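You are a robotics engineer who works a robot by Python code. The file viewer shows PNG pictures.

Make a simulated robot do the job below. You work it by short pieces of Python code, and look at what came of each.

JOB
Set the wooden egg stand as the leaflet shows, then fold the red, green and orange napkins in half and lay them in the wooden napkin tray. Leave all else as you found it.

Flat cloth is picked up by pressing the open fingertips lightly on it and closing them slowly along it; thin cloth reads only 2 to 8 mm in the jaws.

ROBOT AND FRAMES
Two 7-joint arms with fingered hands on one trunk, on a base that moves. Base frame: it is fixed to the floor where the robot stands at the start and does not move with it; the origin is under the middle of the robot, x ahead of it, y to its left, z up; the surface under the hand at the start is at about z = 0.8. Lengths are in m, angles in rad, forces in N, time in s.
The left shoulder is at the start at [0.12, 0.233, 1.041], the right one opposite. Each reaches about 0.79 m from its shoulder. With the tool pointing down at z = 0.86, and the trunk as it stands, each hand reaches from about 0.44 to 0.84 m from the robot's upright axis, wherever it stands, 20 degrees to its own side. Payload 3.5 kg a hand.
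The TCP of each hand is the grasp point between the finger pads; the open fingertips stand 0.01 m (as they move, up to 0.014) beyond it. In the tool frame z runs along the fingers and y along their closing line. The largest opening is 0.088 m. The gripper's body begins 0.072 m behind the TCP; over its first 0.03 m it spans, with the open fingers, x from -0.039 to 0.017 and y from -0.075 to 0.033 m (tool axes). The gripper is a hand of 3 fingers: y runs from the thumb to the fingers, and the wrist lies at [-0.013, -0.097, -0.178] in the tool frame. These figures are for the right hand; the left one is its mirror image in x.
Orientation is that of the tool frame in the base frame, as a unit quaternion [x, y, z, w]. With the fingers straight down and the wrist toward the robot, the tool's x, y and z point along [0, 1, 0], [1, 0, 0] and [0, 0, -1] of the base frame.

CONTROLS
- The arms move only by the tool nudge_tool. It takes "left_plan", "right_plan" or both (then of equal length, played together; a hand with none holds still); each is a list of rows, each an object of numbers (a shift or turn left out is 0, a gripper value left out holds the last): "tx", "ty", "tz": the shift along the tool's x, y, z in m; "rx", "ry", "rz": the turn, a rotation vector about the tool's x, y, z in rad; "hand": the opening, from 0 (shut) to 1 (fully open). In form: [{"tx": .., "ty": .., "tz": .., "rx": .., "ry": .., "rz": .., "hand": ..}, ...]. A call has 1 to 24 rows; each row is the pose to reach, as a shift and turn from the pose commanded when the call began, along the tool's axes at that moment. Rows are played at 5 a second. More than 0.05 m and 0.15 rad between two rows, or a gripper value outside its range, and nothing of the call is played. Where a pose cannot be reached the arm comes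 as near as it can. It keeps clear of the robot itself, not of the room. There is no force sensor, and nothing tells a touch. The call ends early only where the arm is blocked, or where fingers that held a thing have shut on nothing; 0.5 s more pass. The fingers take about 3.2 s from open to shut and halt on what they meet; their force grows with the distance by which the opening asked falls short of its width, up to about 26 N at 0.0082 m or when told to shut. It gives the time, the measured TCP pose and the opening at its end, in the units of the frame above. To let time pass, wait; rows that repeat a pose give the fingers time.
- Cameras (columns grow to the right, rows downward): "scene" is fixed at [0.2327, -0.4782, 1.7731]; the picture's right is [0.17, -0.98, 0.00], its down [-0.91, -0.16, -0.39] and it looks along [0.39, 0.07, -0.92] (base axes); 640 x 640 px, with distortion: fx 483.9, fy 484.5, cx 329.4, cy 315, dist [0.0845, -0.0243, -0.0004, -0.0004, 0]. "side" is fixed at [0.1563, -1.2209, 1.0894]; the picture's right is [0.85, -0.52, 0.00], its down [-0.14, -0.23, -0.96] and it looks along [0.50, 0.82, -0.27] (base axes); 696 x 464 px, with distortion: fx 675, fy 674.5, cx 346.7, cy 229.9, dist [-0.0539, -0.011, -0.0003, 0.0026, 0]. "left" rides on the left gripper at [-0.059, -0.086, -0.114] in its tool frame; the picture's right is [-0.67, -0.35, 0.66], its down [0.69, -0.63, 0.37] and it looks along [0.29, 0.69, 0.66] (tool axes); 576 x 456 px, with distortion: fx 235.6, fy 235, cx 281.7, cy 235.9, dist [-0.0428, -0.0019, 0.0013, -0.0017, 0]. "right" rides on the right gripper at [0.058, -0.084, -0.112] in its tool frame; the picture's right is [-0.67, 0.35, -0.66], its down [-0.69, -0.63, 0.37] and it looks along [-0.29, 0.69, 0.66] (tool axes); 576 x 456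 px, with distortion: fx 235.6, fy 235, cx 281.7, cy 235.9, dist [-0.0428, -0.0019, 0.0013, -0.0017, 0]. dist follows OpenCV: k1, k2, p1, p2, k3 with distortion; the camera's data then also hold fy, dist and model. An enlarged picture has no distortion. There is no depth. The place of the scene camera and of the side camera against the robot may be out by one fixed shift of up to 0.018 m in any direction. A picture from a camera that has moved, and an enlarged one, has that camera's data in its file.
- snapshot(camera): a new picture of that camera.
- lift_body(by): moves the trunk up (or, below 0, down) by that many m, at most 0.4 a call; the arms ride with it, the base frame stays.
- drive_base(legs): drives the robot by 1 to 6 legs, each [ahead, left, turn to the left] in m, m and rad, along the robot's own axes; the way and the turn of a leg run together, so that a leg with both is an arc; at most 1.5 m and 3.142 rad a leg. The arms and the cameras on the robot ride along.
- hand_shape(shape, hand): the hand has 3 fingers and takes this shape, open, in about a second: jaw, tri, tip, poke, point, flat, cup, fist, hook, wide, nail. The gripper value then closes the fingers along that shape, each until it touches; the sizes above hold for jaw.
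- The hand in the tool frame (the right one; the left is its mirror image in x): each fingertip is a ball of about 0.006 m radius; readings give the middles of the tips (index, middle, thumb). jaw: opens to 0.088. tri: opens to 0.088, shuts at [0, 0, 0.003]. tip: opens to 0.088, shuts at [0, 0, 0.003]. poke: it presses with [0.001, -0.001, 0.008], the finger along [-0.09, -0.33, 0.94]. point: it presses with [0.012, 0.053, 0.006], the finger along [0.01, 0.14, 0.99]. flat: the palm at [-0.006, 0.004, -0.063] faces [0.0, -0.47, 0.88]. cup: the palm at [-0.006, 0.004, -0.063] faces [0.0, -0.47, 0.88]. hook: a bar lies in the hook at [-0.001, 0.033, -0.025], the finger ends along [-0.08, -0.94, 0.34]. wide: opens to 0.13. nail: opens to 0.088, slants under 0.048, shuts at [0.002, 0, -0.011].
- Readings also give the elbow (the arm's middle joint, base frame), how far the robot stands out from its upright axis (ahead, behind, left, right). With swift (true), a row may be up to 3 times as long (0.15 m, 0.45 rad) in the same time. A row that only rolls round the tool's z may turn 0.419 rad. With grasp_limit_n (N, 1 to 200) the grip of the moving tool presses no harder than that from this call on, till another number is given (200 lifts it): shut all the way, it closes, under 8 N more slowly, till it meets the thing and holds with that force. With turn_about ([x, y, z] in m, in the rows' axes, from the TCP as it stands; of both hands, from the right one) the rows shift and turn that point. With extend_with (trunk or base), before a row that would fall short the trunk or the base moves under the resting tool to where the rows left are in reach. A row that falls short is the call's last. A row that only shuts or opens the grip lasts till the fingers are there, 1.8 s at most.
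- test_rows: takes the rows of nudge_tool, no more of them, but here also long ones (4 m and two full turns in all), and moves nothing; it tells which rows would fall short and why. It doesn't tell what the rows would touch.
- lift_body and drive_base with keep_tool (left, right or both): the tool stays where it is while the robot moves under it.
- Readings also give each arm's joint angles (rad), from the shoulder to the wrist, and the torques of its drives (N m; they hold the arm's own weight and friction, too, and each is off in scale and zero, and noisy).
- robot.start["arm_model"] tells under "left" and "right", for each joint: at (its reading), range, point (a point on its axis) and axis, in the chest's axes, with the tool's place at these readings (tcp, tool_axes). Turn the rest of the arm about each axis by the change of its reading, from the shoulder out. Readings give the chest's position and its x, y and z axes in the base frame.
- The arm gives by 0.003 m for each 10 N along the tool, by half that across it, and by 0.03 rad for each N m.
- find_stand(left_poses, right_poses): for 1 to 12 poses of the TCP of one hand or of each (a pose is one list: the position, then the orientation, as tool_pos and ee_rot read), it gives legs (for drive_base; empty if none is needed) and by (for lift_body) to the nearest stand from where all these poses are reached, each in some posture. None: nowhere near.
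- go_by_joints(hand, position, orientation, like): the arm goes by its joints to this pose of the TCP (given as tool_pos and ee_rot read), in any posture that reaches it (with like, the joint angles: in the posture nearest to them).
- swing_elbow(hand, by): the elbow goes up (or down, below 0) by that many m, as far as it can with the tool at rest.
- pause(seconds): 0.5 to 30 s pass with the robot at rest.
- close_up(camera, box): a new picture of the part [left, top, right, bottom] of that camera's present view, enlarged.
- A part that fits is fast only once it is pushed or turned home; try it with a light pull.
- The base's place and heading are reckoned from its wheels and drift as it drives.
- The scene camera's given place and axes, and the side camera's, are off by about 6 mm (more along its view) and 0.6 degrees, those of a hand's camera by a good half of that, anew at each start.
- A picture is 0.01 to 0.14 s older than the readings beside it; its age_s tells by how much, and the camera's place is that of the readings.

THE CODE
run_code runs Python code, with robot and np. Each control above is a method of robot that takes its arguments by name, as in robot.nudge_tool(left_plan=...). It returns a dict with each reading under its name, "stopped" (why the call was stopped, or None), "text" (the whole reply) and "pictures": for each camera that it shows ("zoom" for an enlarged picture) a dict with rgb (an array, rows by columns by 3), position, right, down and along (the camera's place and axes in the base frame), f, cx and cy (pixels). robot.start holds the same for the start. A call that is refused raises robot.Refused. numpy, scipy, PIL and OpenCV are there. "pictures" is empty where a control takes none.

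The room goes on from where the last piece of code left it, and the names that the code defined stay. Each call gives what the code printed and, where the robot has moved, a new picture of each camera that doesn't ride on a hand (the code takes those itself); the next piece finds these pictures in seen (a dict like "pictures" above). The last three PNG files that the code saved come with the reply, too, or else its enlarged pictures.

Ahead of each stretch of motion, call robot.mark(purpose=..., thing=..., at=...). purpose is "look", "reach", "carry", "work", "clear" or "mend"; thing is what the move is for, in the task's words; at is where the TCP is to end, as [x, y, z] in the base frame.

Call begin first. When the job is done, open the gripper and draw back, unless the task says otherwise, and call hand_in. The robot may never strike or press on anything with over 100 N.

Request:
begin()

```text
The code runs in /workdir/runs/start0.
t: 0.0
left_tool_pos: [0.5757, 0.0224, 1.0367]
left_ee_rot: [0.707, 0.707, 0.0, 0.0]
left_gripper_width: 0.0878
left_shape: jaw
left_fingertips: [[-0.0052, 0.0493, 0.0026], [0.0089, 0.0495, 0.0035], [0.0002, -0.0495, 0.0006]]
left_joint angles: [1.796, 0.581, -0.691, 1.646, 1.962, -2.573, 2.161]
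left_joint torques: [17.26, 4.54, 4.67, 2.05, -0.15, 0.01, 0.28]
left_elbow: [0.42, 0.27, 1.059]
right_tool_pos: [0.4069, -0.355, 0.9064]
right_ee_rot: [0.707, 0.707, -0.001, 0.001]
right_gripper_width: 0.0876
right_shape: jaw
right_fingertips: [[0.005, 0.0489, 0.0022], [-0.009, 0.0495, 0.0026], [-0.0003, -0.0498, 0.001]]
right_joint angles: [-0.34, 1.539, 0.859, 2.435, 1.74, -1.489, 1.244]
right_joint torques: [1.79, 6.01, 3.2, -0.86, -0.27, 0.12, -0.01]
right_elbow: [0.084, -0.542, 1.04]
trunk travel left (down, up): [-0.122, 0.333]
robot x, y, heading: [-0.0039, -0.0005, -0.0]
stands out: [0.64, 0.24, 0.34, 0.61]
chest position: [0.0604, -0.0014, 1.0349]
chest axes: [[0.957, 0.0004, -0.29], [0.0, 1.0, 0.0014], [0.29, -0.0013, 0.957]]
at 0 s; pictures: scene, side
```

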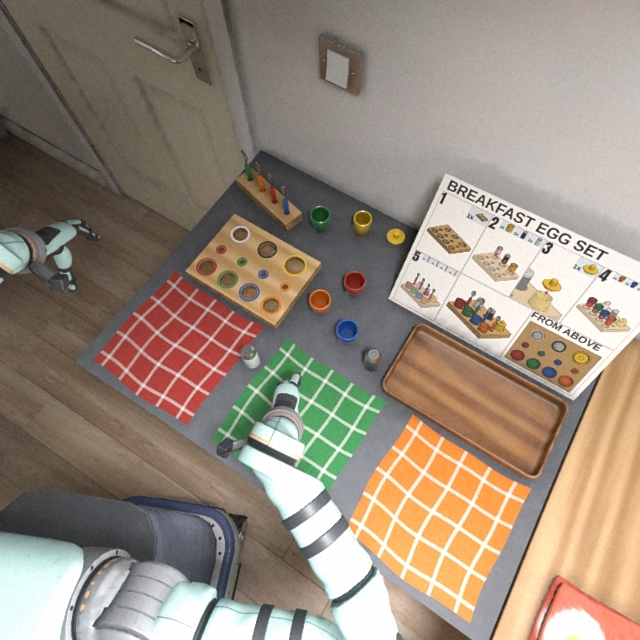

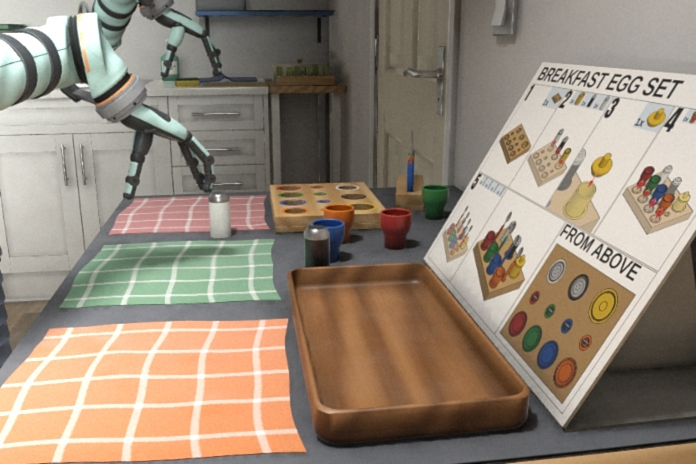

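```python
from PIL import Image
import os, json
print(robot.start.keys())
print(robot.start['arm_model'])
def save(p,name):
    Image.fromarray(p['rgb']).save(name)
z=robot.close_up(camera='scene',box=[380,160,640,420]); save(z['pictures']['zoom'],'a.png')
print({k:v for k,v in z['pictures']['zoom'].items() if k!='rgb'}, z['pictures']['zoom']['rgb'].shape)
z=robot.close_up(camera='scene',box=[180,140,420,380]); save(z['pictures']['zoom'],'b.png')
z=robot.close_up(camera='side',box=[420,50,696,440]); save(z['pictures']['zoom'],'c.png')
```

```text
dict_keys(['stopped', 'text', 't', 'left_tool_pos', 'left_ee_rot', 'left_gripper_width', 'left_shape', 'left_fingertips', 'left_joint angles', 'left_joint torques', 'left_elbow', 'right_tool_pos', 'right_ee_rot', 'right_gripper_width', 'right_shape', 'right_fingertips', 'right_joint angles', 'right_joint torques', 'right_elbow', 'trunk travel left (down, up)', 'robot x, y, heading', 'stands out', 'chest position', 'chest axes', 'pictures', 'arm_model'])
{'left': {'at': [1.79559, 0.5805, -0.69028, 1.64602, 1.96158, -2.57314, 2.16089], 'range': [[-1.15192, 2.96706], [-0.40143, 2.56563], [-2.56563, 2.56563], [0.03491, 2.51327], [-2.86234, 2.86234], [-2.86234, 2.86234], [-3.00197, 3.00197]], 'point': [[0.0359, 0.1744, 0.0001], [0.0553, 0.2346, 0.0234], [0.1398, 0.2528, 0.0496], [0.337, 0.2716, 0.1273], [0.3572, 0.1997, 0.1874], [0.3431, 0.0383, 0.2948], [0.3876, 0.0382, 0.2625]], 'axis': [[0.0007, -0.9557, -0.2943], [-0.2265, -0.2868, 0.9308], [-0.9357, -0.2012, -0.2897], [0.3527, -0.5396, -0.7645], [0.0728, 0.8303, -0.5525], [-0.8269, 0.4819, -0.2901], [-0.8098, 0.0016, 0.5867]], 'slides': [False, False, False, False, False, False, False], 'tcp': [0.4879, 0.0252, 0.1533], 'tool_axes': [[0.0007, 1.0, -0.0018], [0.9559, -0.0001, 0.2936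], [0.2936, -0.002, -0.9559]]}, 'right': {'at': [-0.33982, 1.53886, 0.8587, 2.43421, 1.74027, -1.48859, 1.24442], 'range': [[-1.15192, 2.96706], [-0.40143, 2.56563], [-2.56563, 2.56563], [0.03491, 2.51327], [-2.86234, 2.86234], [-2.86234, 2.86234], [-3.00197, 3.00197]], 'point': [[0.0358, -0.1716, 0.0006], [0.0291, -0.2386, 0.0017], [0.0193, -0.3284, 0.0005], [0.0209, -0.5409, 0.0126], [0.0958, -0.4986, 0.055], [0.2196, -0.3644, 0.1217], [0.2642, -0.3646, 0.0895]], 'axis': [[-0.0015, -0.9549, 0.2968], [-0.944, 0.0993, 0.3147], [-0.1089, -0.994, -0.0132], [-0.5111, 0.0446, 0.8584], [0.6369, 0.6903, 0.3433], [0.8859, -0.2776, 0.3718], [0.8097, -0.0037, -0.5868]], 'slides': [False, False, False, False, False, False, False], 'tcp': [0.3645, -0.3525, -0.0199], 'tool_axes': [[0.0016, 1.0, -0.004], [0.956, -0.0004, 0.2935], [0.2935, -0.0043, -0.9559]]}}
{'position': array([ 0.2327, -0.4782,  1.7731]), 'right': array([ 0.1729, -0.9849,  0.    ]), 'down': array([-0.9058, -0.159 , -0.3927]), 'along': array([ 0.3868,  0.0679, -0.9196]), 'f': 1201.5, 'cx': -117.3, 'cy': 380.7, 'age_s': 0.023} (640, 640, 3)
at 0 s; pictures: a.png, b.png, c.png
```

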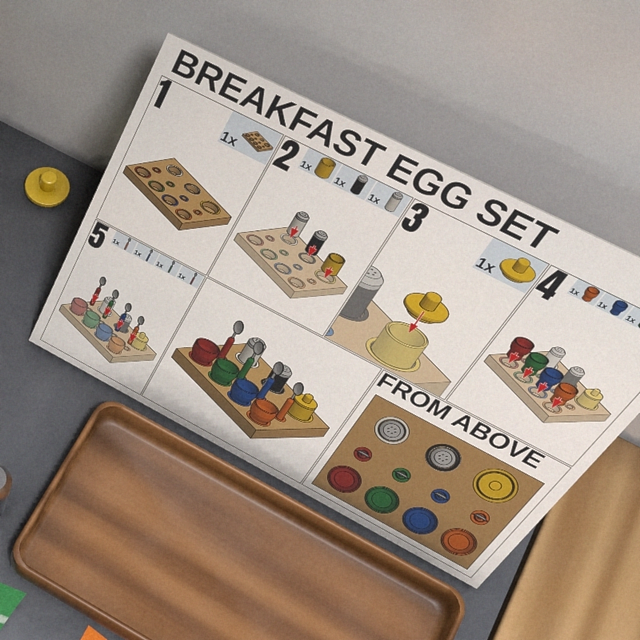

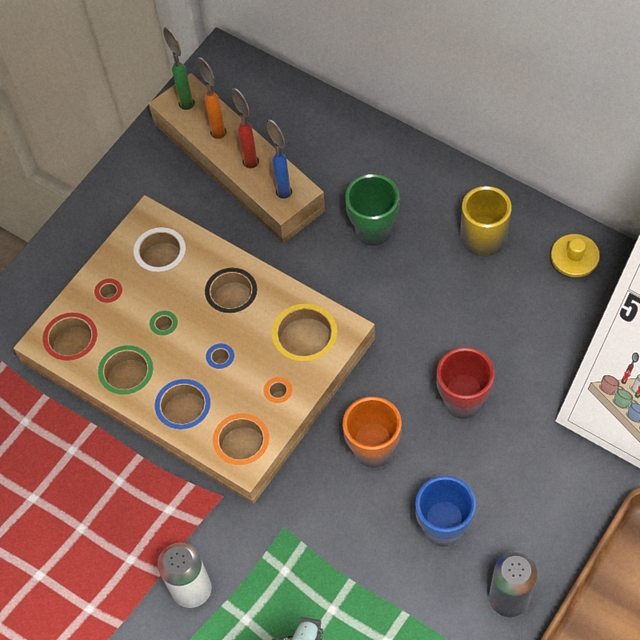

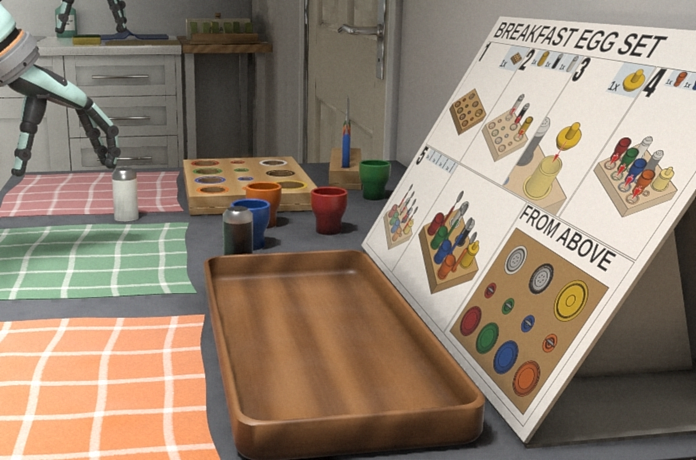

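```python
z=robot.close_up(camera='scene',box=[415,190,535,310]); save(z['pictures']['zoom'],'a.png')
z=robot.close_up(camera='scene',box=[520,230,640,350]); save(z['pictures']['zoom'],'b.png')
z=robot.close_up(camera='scene',box=[390,245,520,375]); save(z['pictures']['zoom'],'c.png')
```

```text
at 0 s; pictures: a.png, b.png, c.png
```

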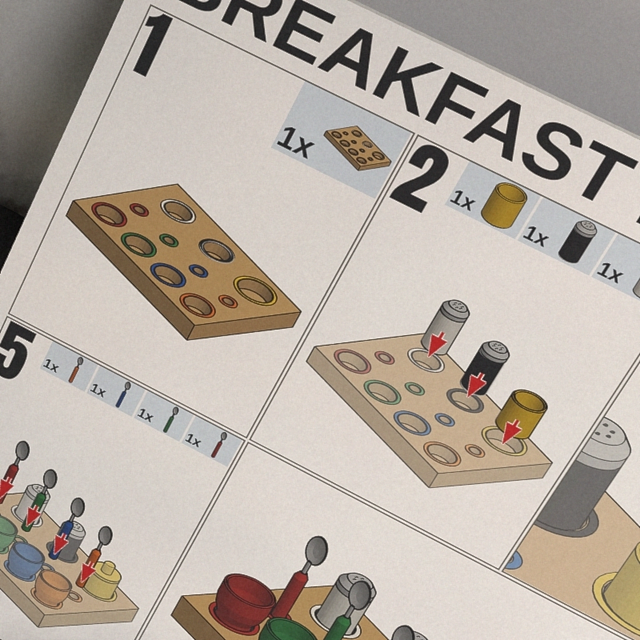

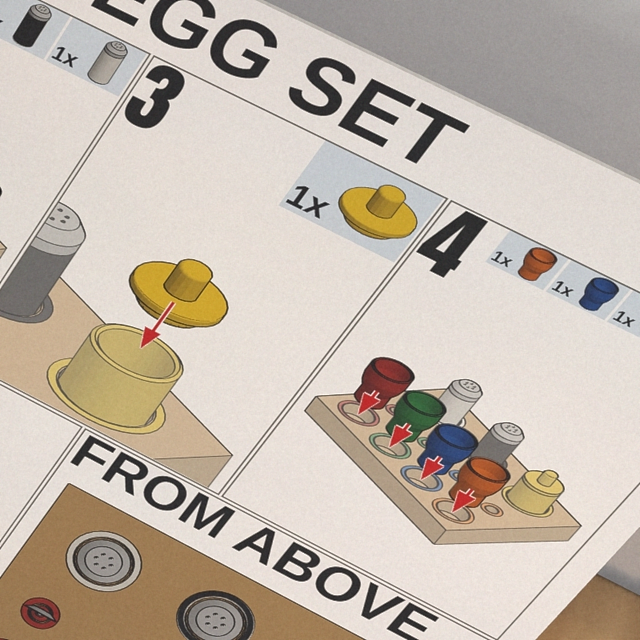

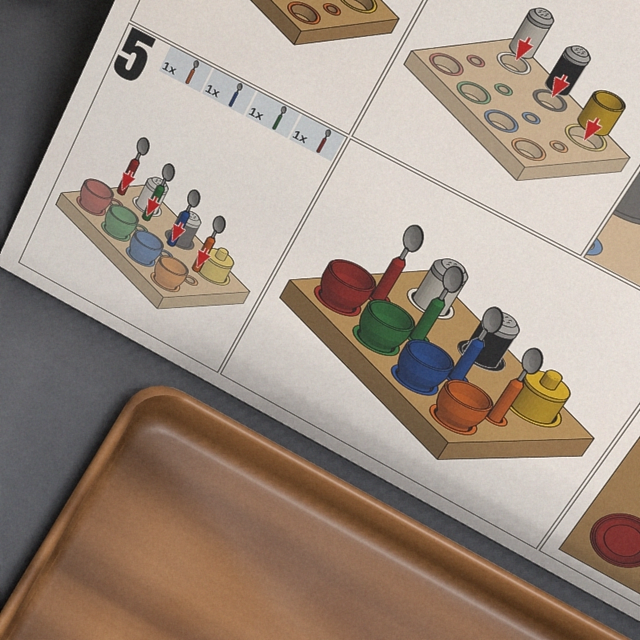

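```python
z=robot.close_up(camera='scene',box=[500,295,615,410]); save(z['pictures']['zoom'],'a.png')
z=robot.close_up(camera='scene',box=[220,135,330,245]); save(z['pictures']['zoom'],'b.png')
z=robot.close_up(camera='side',box=[260,120,470,280]); save(z['pictures']['zoom'],'c.png')
```

```text
at 0 s; pictures: a.png, b.png, c.png
```

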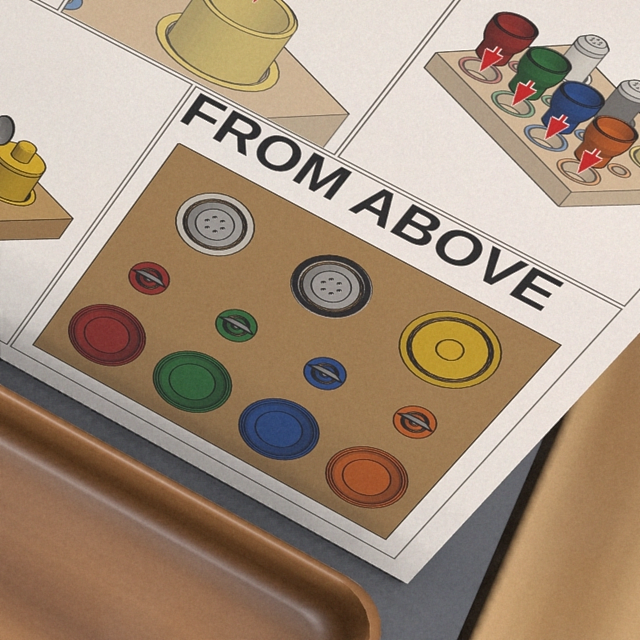

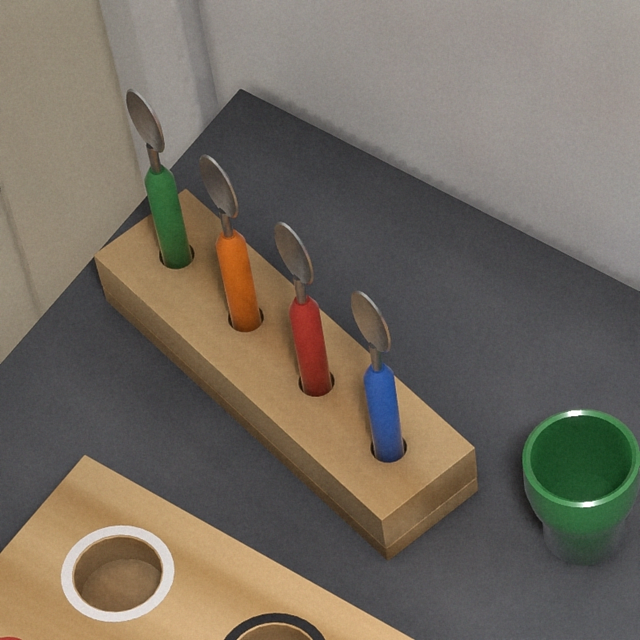

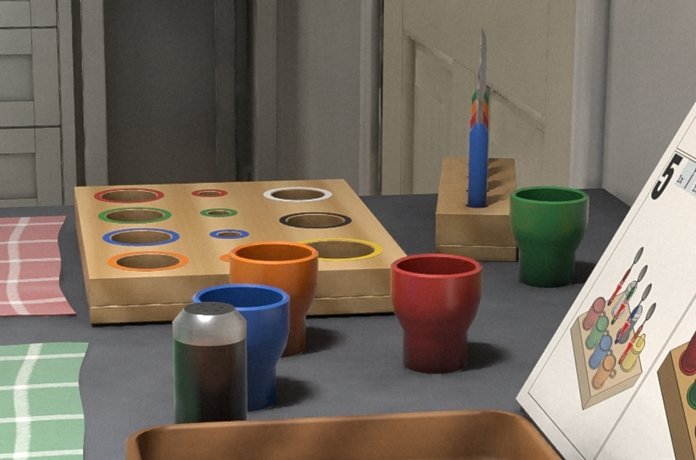

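```python
L0=robot.snapshot(camera='left'); R0=robot.snapshot(camera='right')
print(L0['pictures'].keys())
pl=L0['pictures']['left']; pr=R0['pictures']['right']
for p in (pl,pr,robot.start['pictures']['scene'],robot.start['pictures']['side']):
    print({k:v for k,v in p.items() if k!='rgb'})
Image.fromarray(pl['rgb']).resize((1152,912),Image.LANCZOS).save('a.png')
Image.fromarray(pr['rgb']).resize((1152,912),Image.LANCZOS).save('b.png')
print(L0['text'])
```

```text
dict_keys(['left'])
{'position': array([ 0.4902, -0.0369,  1.1491]), 'right': array([-0.348 , -0.6692, -0.6566]), 'down': array([-0.6297,  0.6857, -0.3651]), 'along': array([ 0.6946,  0.2863, -0.66  ]), 'f': 235.6, 'cx': 281.7, 'cy': 235.9, 'fy': 235.0, 'dist': array([-0.0428, -0.0019,  0.0013, -0.0017,  0.    ]), 'model': 'radial', 'age_s': 0.045}
{'position': array([ 0.3216, -0.2961,  1.0181]), 'right': array([ 0.3485, -0.6691,  0.6564]), 'down': array([-0.6293, -0.686 , -0.3652]), 'along': array([ 0.6947, -0.2858, -0.6602]), 'f': 235.6, 'cx': 281.7, 'cy': 235.9, 'fy': 235.0, 'dist': array([-0.0428, -0.0019,  0.0013, -0.0017,  0.    ]), 'model': 'radial', 'age_s': 0.031}
{'position': array([ 0.2327, -0.4782,  1.7731]), 'right': array([ 0.1729, -0.9849,  0.    ]), 'down': array([-0.9058, -0.159 , -0.3927]), 'along': array([ 0.3868,  0.0679, -0.9196]), 'f': 483.9, 'cx': 329.4, 'cy': 315.0, 'fy': 484.5, 'dist': array([ 0.0845, -0.0243, -0.0004, -0.0004,  0.    ]), 'model': 'radial', 'age_s': 0.023}
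{'position': array([ 0.1563, -1.2209,  1.0894]), 'right': array([ 0.8531, -0.5217,  0.    ]), 'down': array([-0.1419, -0.232 , -0.9623]), 'along': array([ 0.502 ,  0.821 , -0.2719]), 'f': 675.0, 'cx': 346.7, 'cy': 229.9, 'fy': 674.5, 'dist': array([-0.0539, -0.011 , -0.0003,  0.0026,  0.    ]), 'model': 'radial', 'age_s': 0.047}
taken
at 0 s; pictures: a.png, b.png
```

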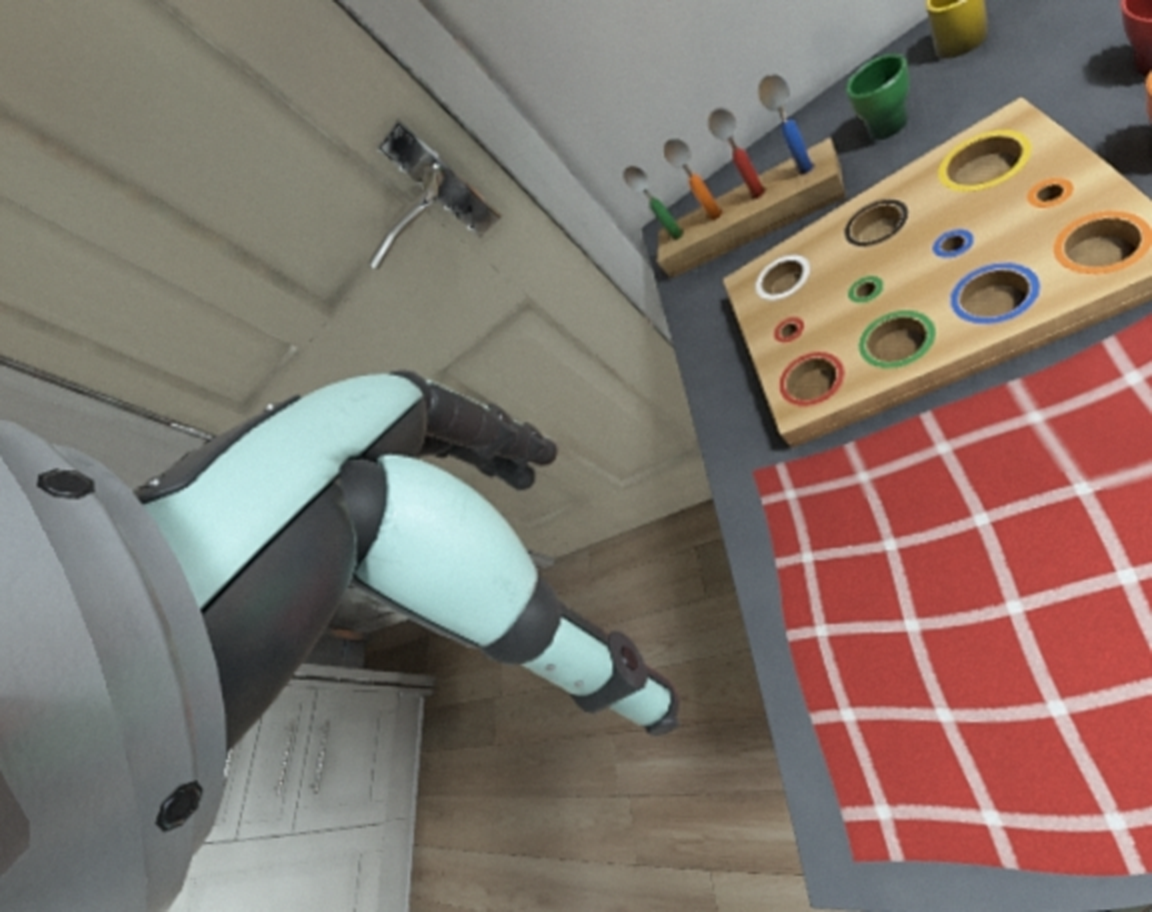

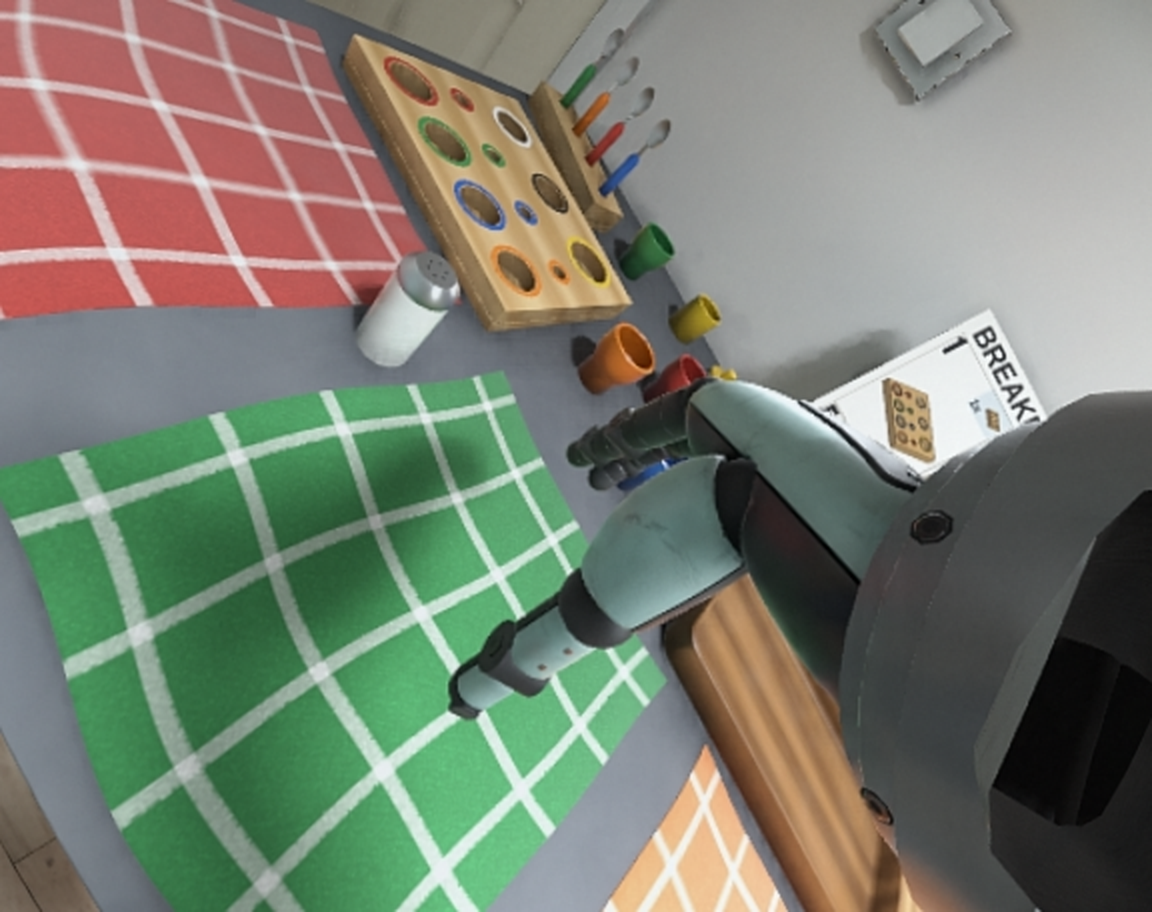

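```python
import cv2, pickle
from scipy.spatial.transform import Rotation as Rot, Slerp
from scipy.optimize import least_squares
Z={}
def zoom(cam,box,name=None,fn=None):
    p=robot.close_up(camera=cam,box=[int(b) for b in box])['pictures']['zoom']; p['cam']=cam
    if name: Z[name]=p
    if fn: save(p,fn)
    return p
def camR(p): return np.array([p['right'],p['down'],p['along']])
def proj(p,X):
    X=np.atleast_2d(np.array(X,float)); c=(X-p['position'])@camR(p).T
    x=c[:,0]/c[:,2]; y=c[:,1]/c[:,2]
    if 'dist' in p:
        k1,k2,p1,p2,k3=p['dist']; r2=x*x+y*y; d=1+k1*r2+k2*r2*r2+k3*r2**3
        x,y=x*d+2*p1*x*y+p2*(r2+2*x*x), y*d+p1*(r2+2*y*y)+2*p2*x*y
    return np.stack([p['f']*x+p['cx'],p.get('fy',p['f'])*y+p['cy']],1)
def ray(p,uv):
    uv=np.atleast_2d(np.array(uv,float))
    if 'dist' in p:
        K=np.array([[p['f'],0,p['cx']],[0,p.get('fy',p['f']),p['cy']],[0,0,1]])
        n=cv2.undistortPoints(uv.reshape(-1,1,2),K,np.array(p['dist'])).reshape(-1,2)
    else: n=(uv-[p['cx'],p['cy']])/p['f']
    d=np.c_[n,np.ones(len(n))]@camR(p)
    return d/np.linalg.norm(d,axis=1)[:,None]
def onz(p,uv,z):
    d=ray(p,uv); t=(z-p['position'][2])/d[:,2]
    return p['position']+d*t[:,None]
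def tri(obs):
    A=np.zeros((3,3));b=np.zeros(3)
    for p,uv in obs:
        d=ray(p,uv)[0];M=np.eye(3)-np.outer(d,d);A+=M;b+=M@p['position']
    X=np.linalg.solve(A,b)
    return X,[np.round(proj(p,X)[0]-uv,1) for p,uv in obs]
zoom('left',[350,30,576,230],'L_board','a.png')
zoom('right',[160,5,370,180],'R_board','b.png')
zoom('scene',[180,205,330,335],'S_board','c.png')
zoom('side',[262,170,400,245],'D_board')
for k,p in Z.items(): print(k,p['rgb'].shape,p['f'],p['cx'],p['cy'])
```

```text
L_board (454, 576, 3) 432.6 -106.7 465.3
R_board (454, 576, 3) 558.2 329.3 587.5
S_board (640, 640, 3) 2080.3 637.2 512.1
D_board (460, 696, 3) 3399.4 427.6 343.0
at 0 s; pictures: a.png, b.png, c.png
```

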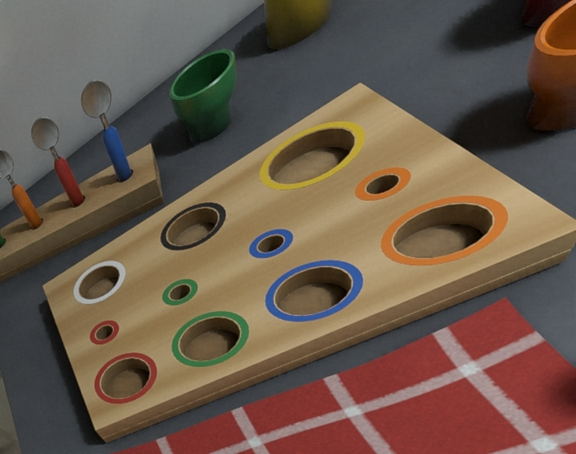

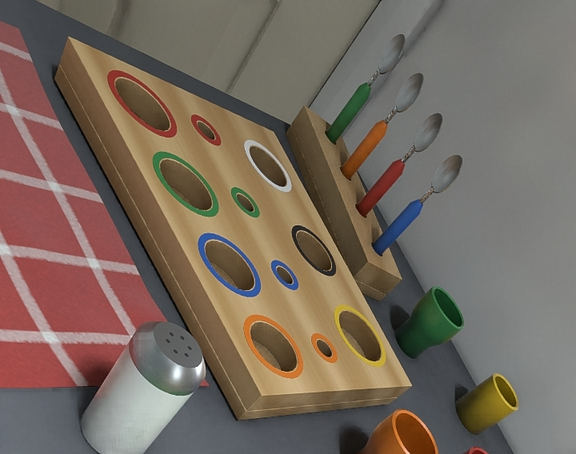

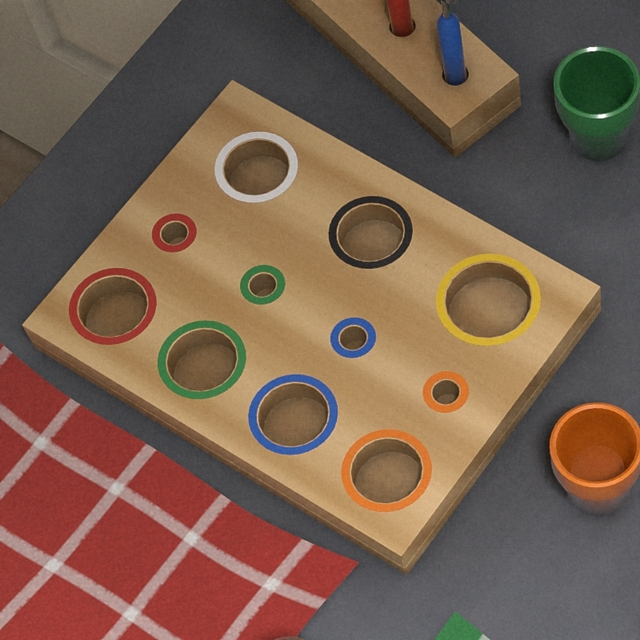

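```python
save(Z['D_board'],'a.png')
pts={
'white':{'L':(100,282),'R':(268,166),'S':(256,167)},
'black':{'L':(193,226),'R':(314,250),'S':(370,232)},
'yellow':{'L':(312,155),'R':(360,336),'S':(488,299)},
'sred':{'L':(104,332),'R':(206,130),'S':(174,232)},
'sgreen':{'L':(180,292),'R':(245,202),'S':(262,284)},
'sblue':{'L':(271,243),'R':(285,275),'S':(353,337)},
'sorange':{'L':(383,184),'R':(324,348),'S':(445,392)},
'red':{'L':(126,377),'R':(142,103),'S':(113,306)},
'green':{'L':(211,339),'R':(185,184),'S':(201,360)},
'blue':{'L':(314,291),'R':(229,265),'S':(293,414)},
'orange':{'L':(444,230),'R':(273,346),'S':(386,471)},
'c_bl':{'L':(43,286),'R':(274,131),'S':(232,80)},
'c_br':{'L':(360,83),'R':(411,386),'S':(600,288)},
'c_fr':{'R':(258,394),'S':(402,557)},
'c_fl':{'L':(96,429),'R':(69,37),'S':(23,325)},
}
P0={}
for k,o in pts.items():
    X,res=tri([(Z[c+'_board'],np.array(uv)) for c,uv in o.items()]); P0[k]=X
    if 'L' in o: X2,res2=tri([(Z[c+'_board'],np.array(uv)) for c,uv in o.items() if c!='S'])
    print(k,X.round(4),res,X2.round(4),res2)
```

```text
white [ 0.8002 -0.1677  0.8237] [array([6.3, 0.3]), array([-0.2,  2.7]), array([ -6.7, -10.9])] [ 0.8063 -0.1655  0.8229] [array([0. , 0.5]), array([0.6, 0. ])]
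black [ 0.7712 -0.2364  0.8235] [array([6.1, 0.4]), array([0.9, 4.4]), array([ -7.6, -10.5])] [ 0.7746 -0.234   0.8244] [array([-0.1,  1.1]), array([ 1.1, -0.1])]
yellow [ 0.7419 -0.3057  0.823 ] [array([4.7, 1.1]), array([2.1, 5.5]), array([-8. , -9.1])] [ 0.7425 -0.3026  0.8253] [array([-0.4,  2.2]), array([ 1.7, -0.2])]
sred [ 0.755  -0.1343  0.8228] [array([7.4, 0.1]), array([-1. ,  3.1]), array([ -7. , -12.4])] [ 0.7615 -0.1315  0.8218] [array([0., 0.]), array([0.1, 0.1])]
sgreen [ 0.7319 -0.1876  0.8227] [array([ 7.1, -0. ]), array([-0.1,  4.7]), array([ -7.5, -11.4])] [ 0.736  -0.185   0.8231] [array([-0. ,  0.3]), array([0.4, 0.1])]
sblue [ 0.7093 -0.2413  0.8226] [array([ 7., -0.]), array([0.7, 6. ]), array([ -8.1, -10.9])] [ 0.7118 -0.2385  0.8241] [array([-0.1,  0.7]), array([ 0.7, -0. ])]
sorange [ 0.6861 -0.2944  0.8224] [array([6.3, 0.1]), array([1.6, 7.1]), array([ -8.8, -10.2])] [ 0.6869 -0.2909  0.8251] [array([-0.3,  1.4]), array([ 1.1, -0.1])]
red [ 0.706  -0.1142  0.823 ] [array([7.8, 0.2]), array([-0.6,  4.9]), array([ -8. , -12.3])] [ 0.7111 -0.1111  0.8229] [array([0. , 0.1]), array([0.2, 0.1])]
green [ 0.6829 -0.1672  0.8224] [array([ 7.5, -0.4]), array([-0.1,  6.3]), array([ -8.2, -11.1])] [ 0.686  -0.1643  0.8235] [array([ 0., -0.]), array([0. , 0.1])]
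blue [ 0.6605 -0.2206  0.8221] [array([ 7.1, -0.7]), array([1.1, 7.9]), array([ -9.3, -10.1])] [ 0.662  -0.2174  0.8244] [array([-0. ,  0.3]), array([0.4, 0. ])]
orange [ 0.6372 -0.274   0.8226] [array([ 6.8, -0.2]), array([2.3, 9.1]), array([-10.1, -10. ])] [ 0.6377 -0.2699  0.8259] [array([-0.3,  1.3]), array([ 1.2, -0. ])]
c_bl [ 0.8523 -0.1414  0.8241] [array([ 6.4, -0.3]), array([-1.3,  1.1]), array([ -6.3, -11.5])] [ 0.8617 -0.139   0.8219] [array([ 0. , -0.2]), array([-0.1,  0.1])]
c_br [ 0.7599 -0.3617  0.8219] [array([5.1, 1.5]), array([2. , 5.3]), array([ -7.9, -10.4])] [ 0.7607 -0.3583  0.8244] [array([-0.7,  2.7]), array([ 1.9, -0.2])]
c_fr [ 0.5892 -0.2915  0.8256] [array([ 6.4, 12.1]), array([-13.8,  -5.2])] [ 0.7607 -0.3583  0.8244] [array([-0.7,  2.7]), array([ 1.9, -0.2])]
c_fl [ 0.6889 -0.0709  0.8219] [array([ 9. , -0.2]), array([-3.5,  3.4]), array([ -7.2, -14.4])] [ 0.6957 -0.0672  0.8207] [array([-0. , -1.1]), array([-1.5, -0.2])]
at 0 s; pictures: a.png
```

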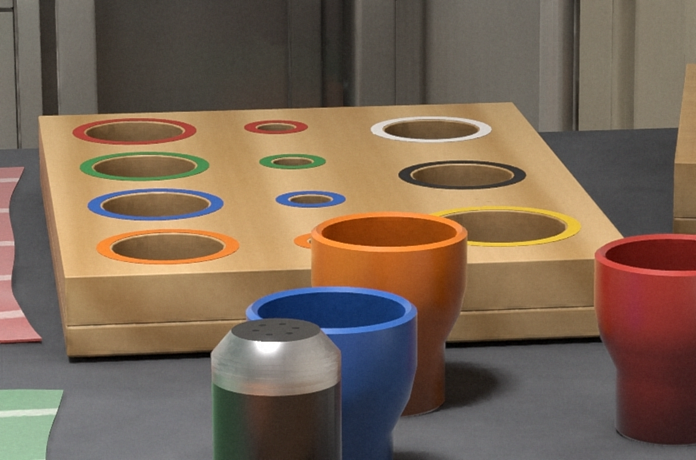

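```python
from scipy.ndimage import map_coordinates, gaussian_filter
D={'red':(135,130),'green':(144,167),'blue':(155,204),'orange':(167,246),'sred':(275,127),'sgreen':(292,161),'sblue':(310,199),'white':(431,129),'black':(462,174),'c_bl':(512,102),'c_fl':(39,115),'c_fr':(65,278)}
for k,v in D.items(): pts[k]['D']=v
CAL={c:np.zeros(6) for c in ('scene','side','left','right')}
def corr(p,cal=None):
    c=(CAL if cal is None else cal)[p['cam']]
    R=camR(p); U,_,Vt=np.linalg.svd(R); R=U@Vt
    q=dict(p); q['position']=p['position']+c[:3]@R
    R2=Rot.from_rotvec(c[3:]).as_matrix()@R
    q['right'],q['down'],q['along']=R2
    return q
cams=['scene','side','left','right']
sig={'scene':[.012]*3+[.008]*3,'side':[.012]*3+[.008]*3,'left':[.003]*3+[.005]*3,'right':[.003]*3+[.005]*3}
names=list(pts)
def unpack(x):
    cal={c:x[6*i:6*i+6] for i,c in enumerate(cams)}
    z=x[24]; P={k:np.r_[x[25+2*i:27+2*i],z] for i,k in enumerate(names)}
    return cal,P
def res(x):
    cal,P=unpack(x); r=[]
    Q={c:corr(Z[c+'_board'],cal) for c in 'LRSD'}
    for k,o in pts.items():
        for c,uv in o.items(): r+=list((proj(Q[c],P[k])[0]-uv)/0.8)
    for c in cams: r+=list(cal[c]/sig[c])
    return np.array(r)
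x0=np.r_[np.zeros(24),0.823,np.concatenate([P0[k][:2] for k in names])]
s=least_squares(res,x0,x_scale=0.001)
cal,P=unpack(s.x); CAL=cal
print(np.std(s.fun[:-24]))
for c in cams: print(c,cal[c].round(4))
for k in P: print(k,P[k].round(4))
cov=np.linalg.inv(s.jac.T@s.jac); print(np.sqrt(np.diag(cov))[24:31])
```

```text
0.6832141360198647
scene [-0.0148 -0.0008 -0.002  -0.007  -0.0049 -0.0132]
side [-0.0055 -0.0049  0.0072  0.0024 -0.0057 -0.0002]
left [ 0.0002  0.0008  0.0053  0.0002 -0.0005  0.0012]
right [ 0.0036  0.0029 -0.0035 -0.0047  0.0078  0.0046]
white [ 0.8069 -0.1624  0.8227]
black [ 0.7769 -0.2314  0.8227]
yellow [ 0.7465 -0.3011  0.8227]
sred [ 0.76   -0.1286  0.8227]
sgreen [ 0.7368 -0.182   0.8227]
sblue [ 0.7135 -0.2358  0.8227]
sorange [ 0.6901 -0.2893  0.8227]
red [ 0.7118 -0.108   0.8227]
green [ 0.688  -0.1615  0.8227]
blue [ 0.6649 -0.2151  0.8227]
orange [ 0.6415 -0.2686  0.8227]
c_bl [ 0.8598 -0.1362  0.8227]
c_br [ 0.7633 -0.3569  0.8227]
c_fr [ 0.597  -0.2854  0.8227]
c_fl [ 0.6936 -0.0649  0.8227]
[0.00312319 0.00405729 0.00251646 0.00383629 0.00243548 0.00366274
 0.00249771]
at 0 s; pictures: none, as the robot has not moved
```

```python
zoom('scene',[300,190,415,305],'S_back','a.png')
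zoom('scene',[295,265,405,380],'S_mid','b.png')
zoom('side',[295,175,455,280],'D_mid','c.png')
zoom('scene',[200,305,307,412],'S_salt')
zoom('side',[165,165,281,245],'D_salt')
zoom('right',[150,105,260,195],'R_salt')
zoom('right',[280,100,390,205],'R_back')
zoom('left',[405,0,520,85],'L_back')
zoom('left',[300,25,440,150],'L_spoons')
zoom('right',[250,5,360,125],'R_spoons')
zoom('scene',[220,135,330,245],'S_spoons')
zoom('side',[360,120,476,225],'D_spoons')
```

```text
at 0 s; pictures: a.png, b.png, c.png
```

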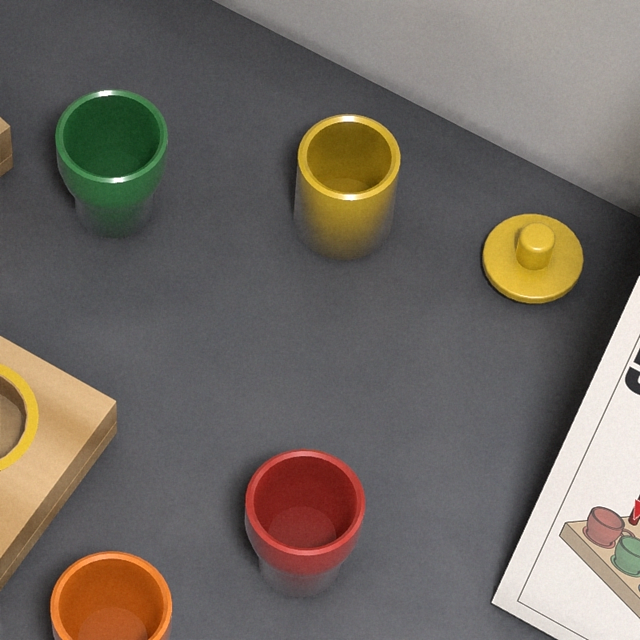

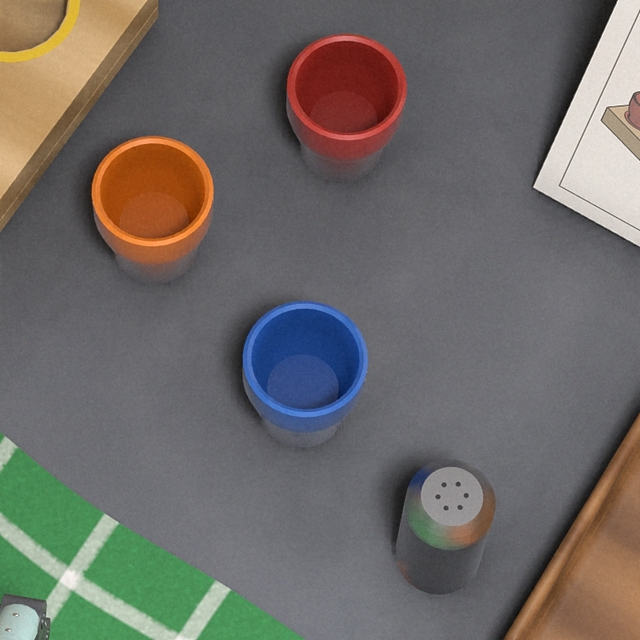

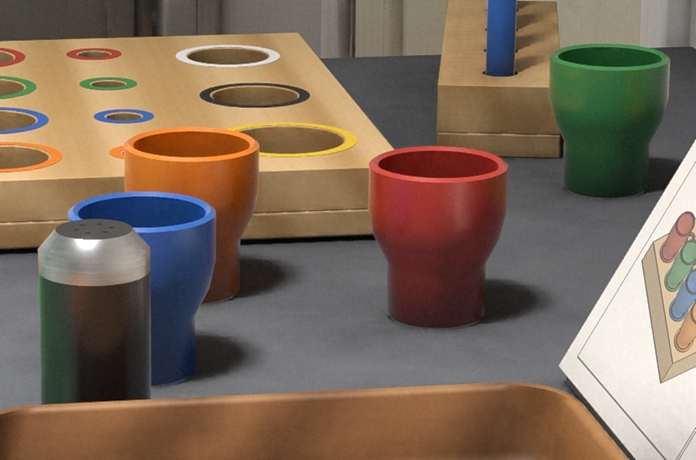

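```python
def sheet(names,fn):
    ims=[Z[n]['rgb'] if isinstance(n,str) else n for n in names]
    H=max(i.shape[0] for i in ims)
    out=np.concatenate([np.pad(i,((0,H-i.shape[0]),(0,0),(0,0))) for i in ims],1)
    Image.fromarray(out).save(fn); print([i.shape for i in ims])
sheet(['S_salt','D_salt','R_salt'],'a.png')
sheet(['R_back','L_back'],'b.png')
sheet(['L_spoons','R_spoons','D_spoons'],'c.png')
```

```text
[(640, 640, 3), (460, 696, 3), (454, 576, 3)]
[(454, 576, 3), (454, 576, 3)]
[(454, 576, 3), (454, 576, 3), (460, 696, 3)]
at 0 s; pictures: a.png, b.png, c.png
```

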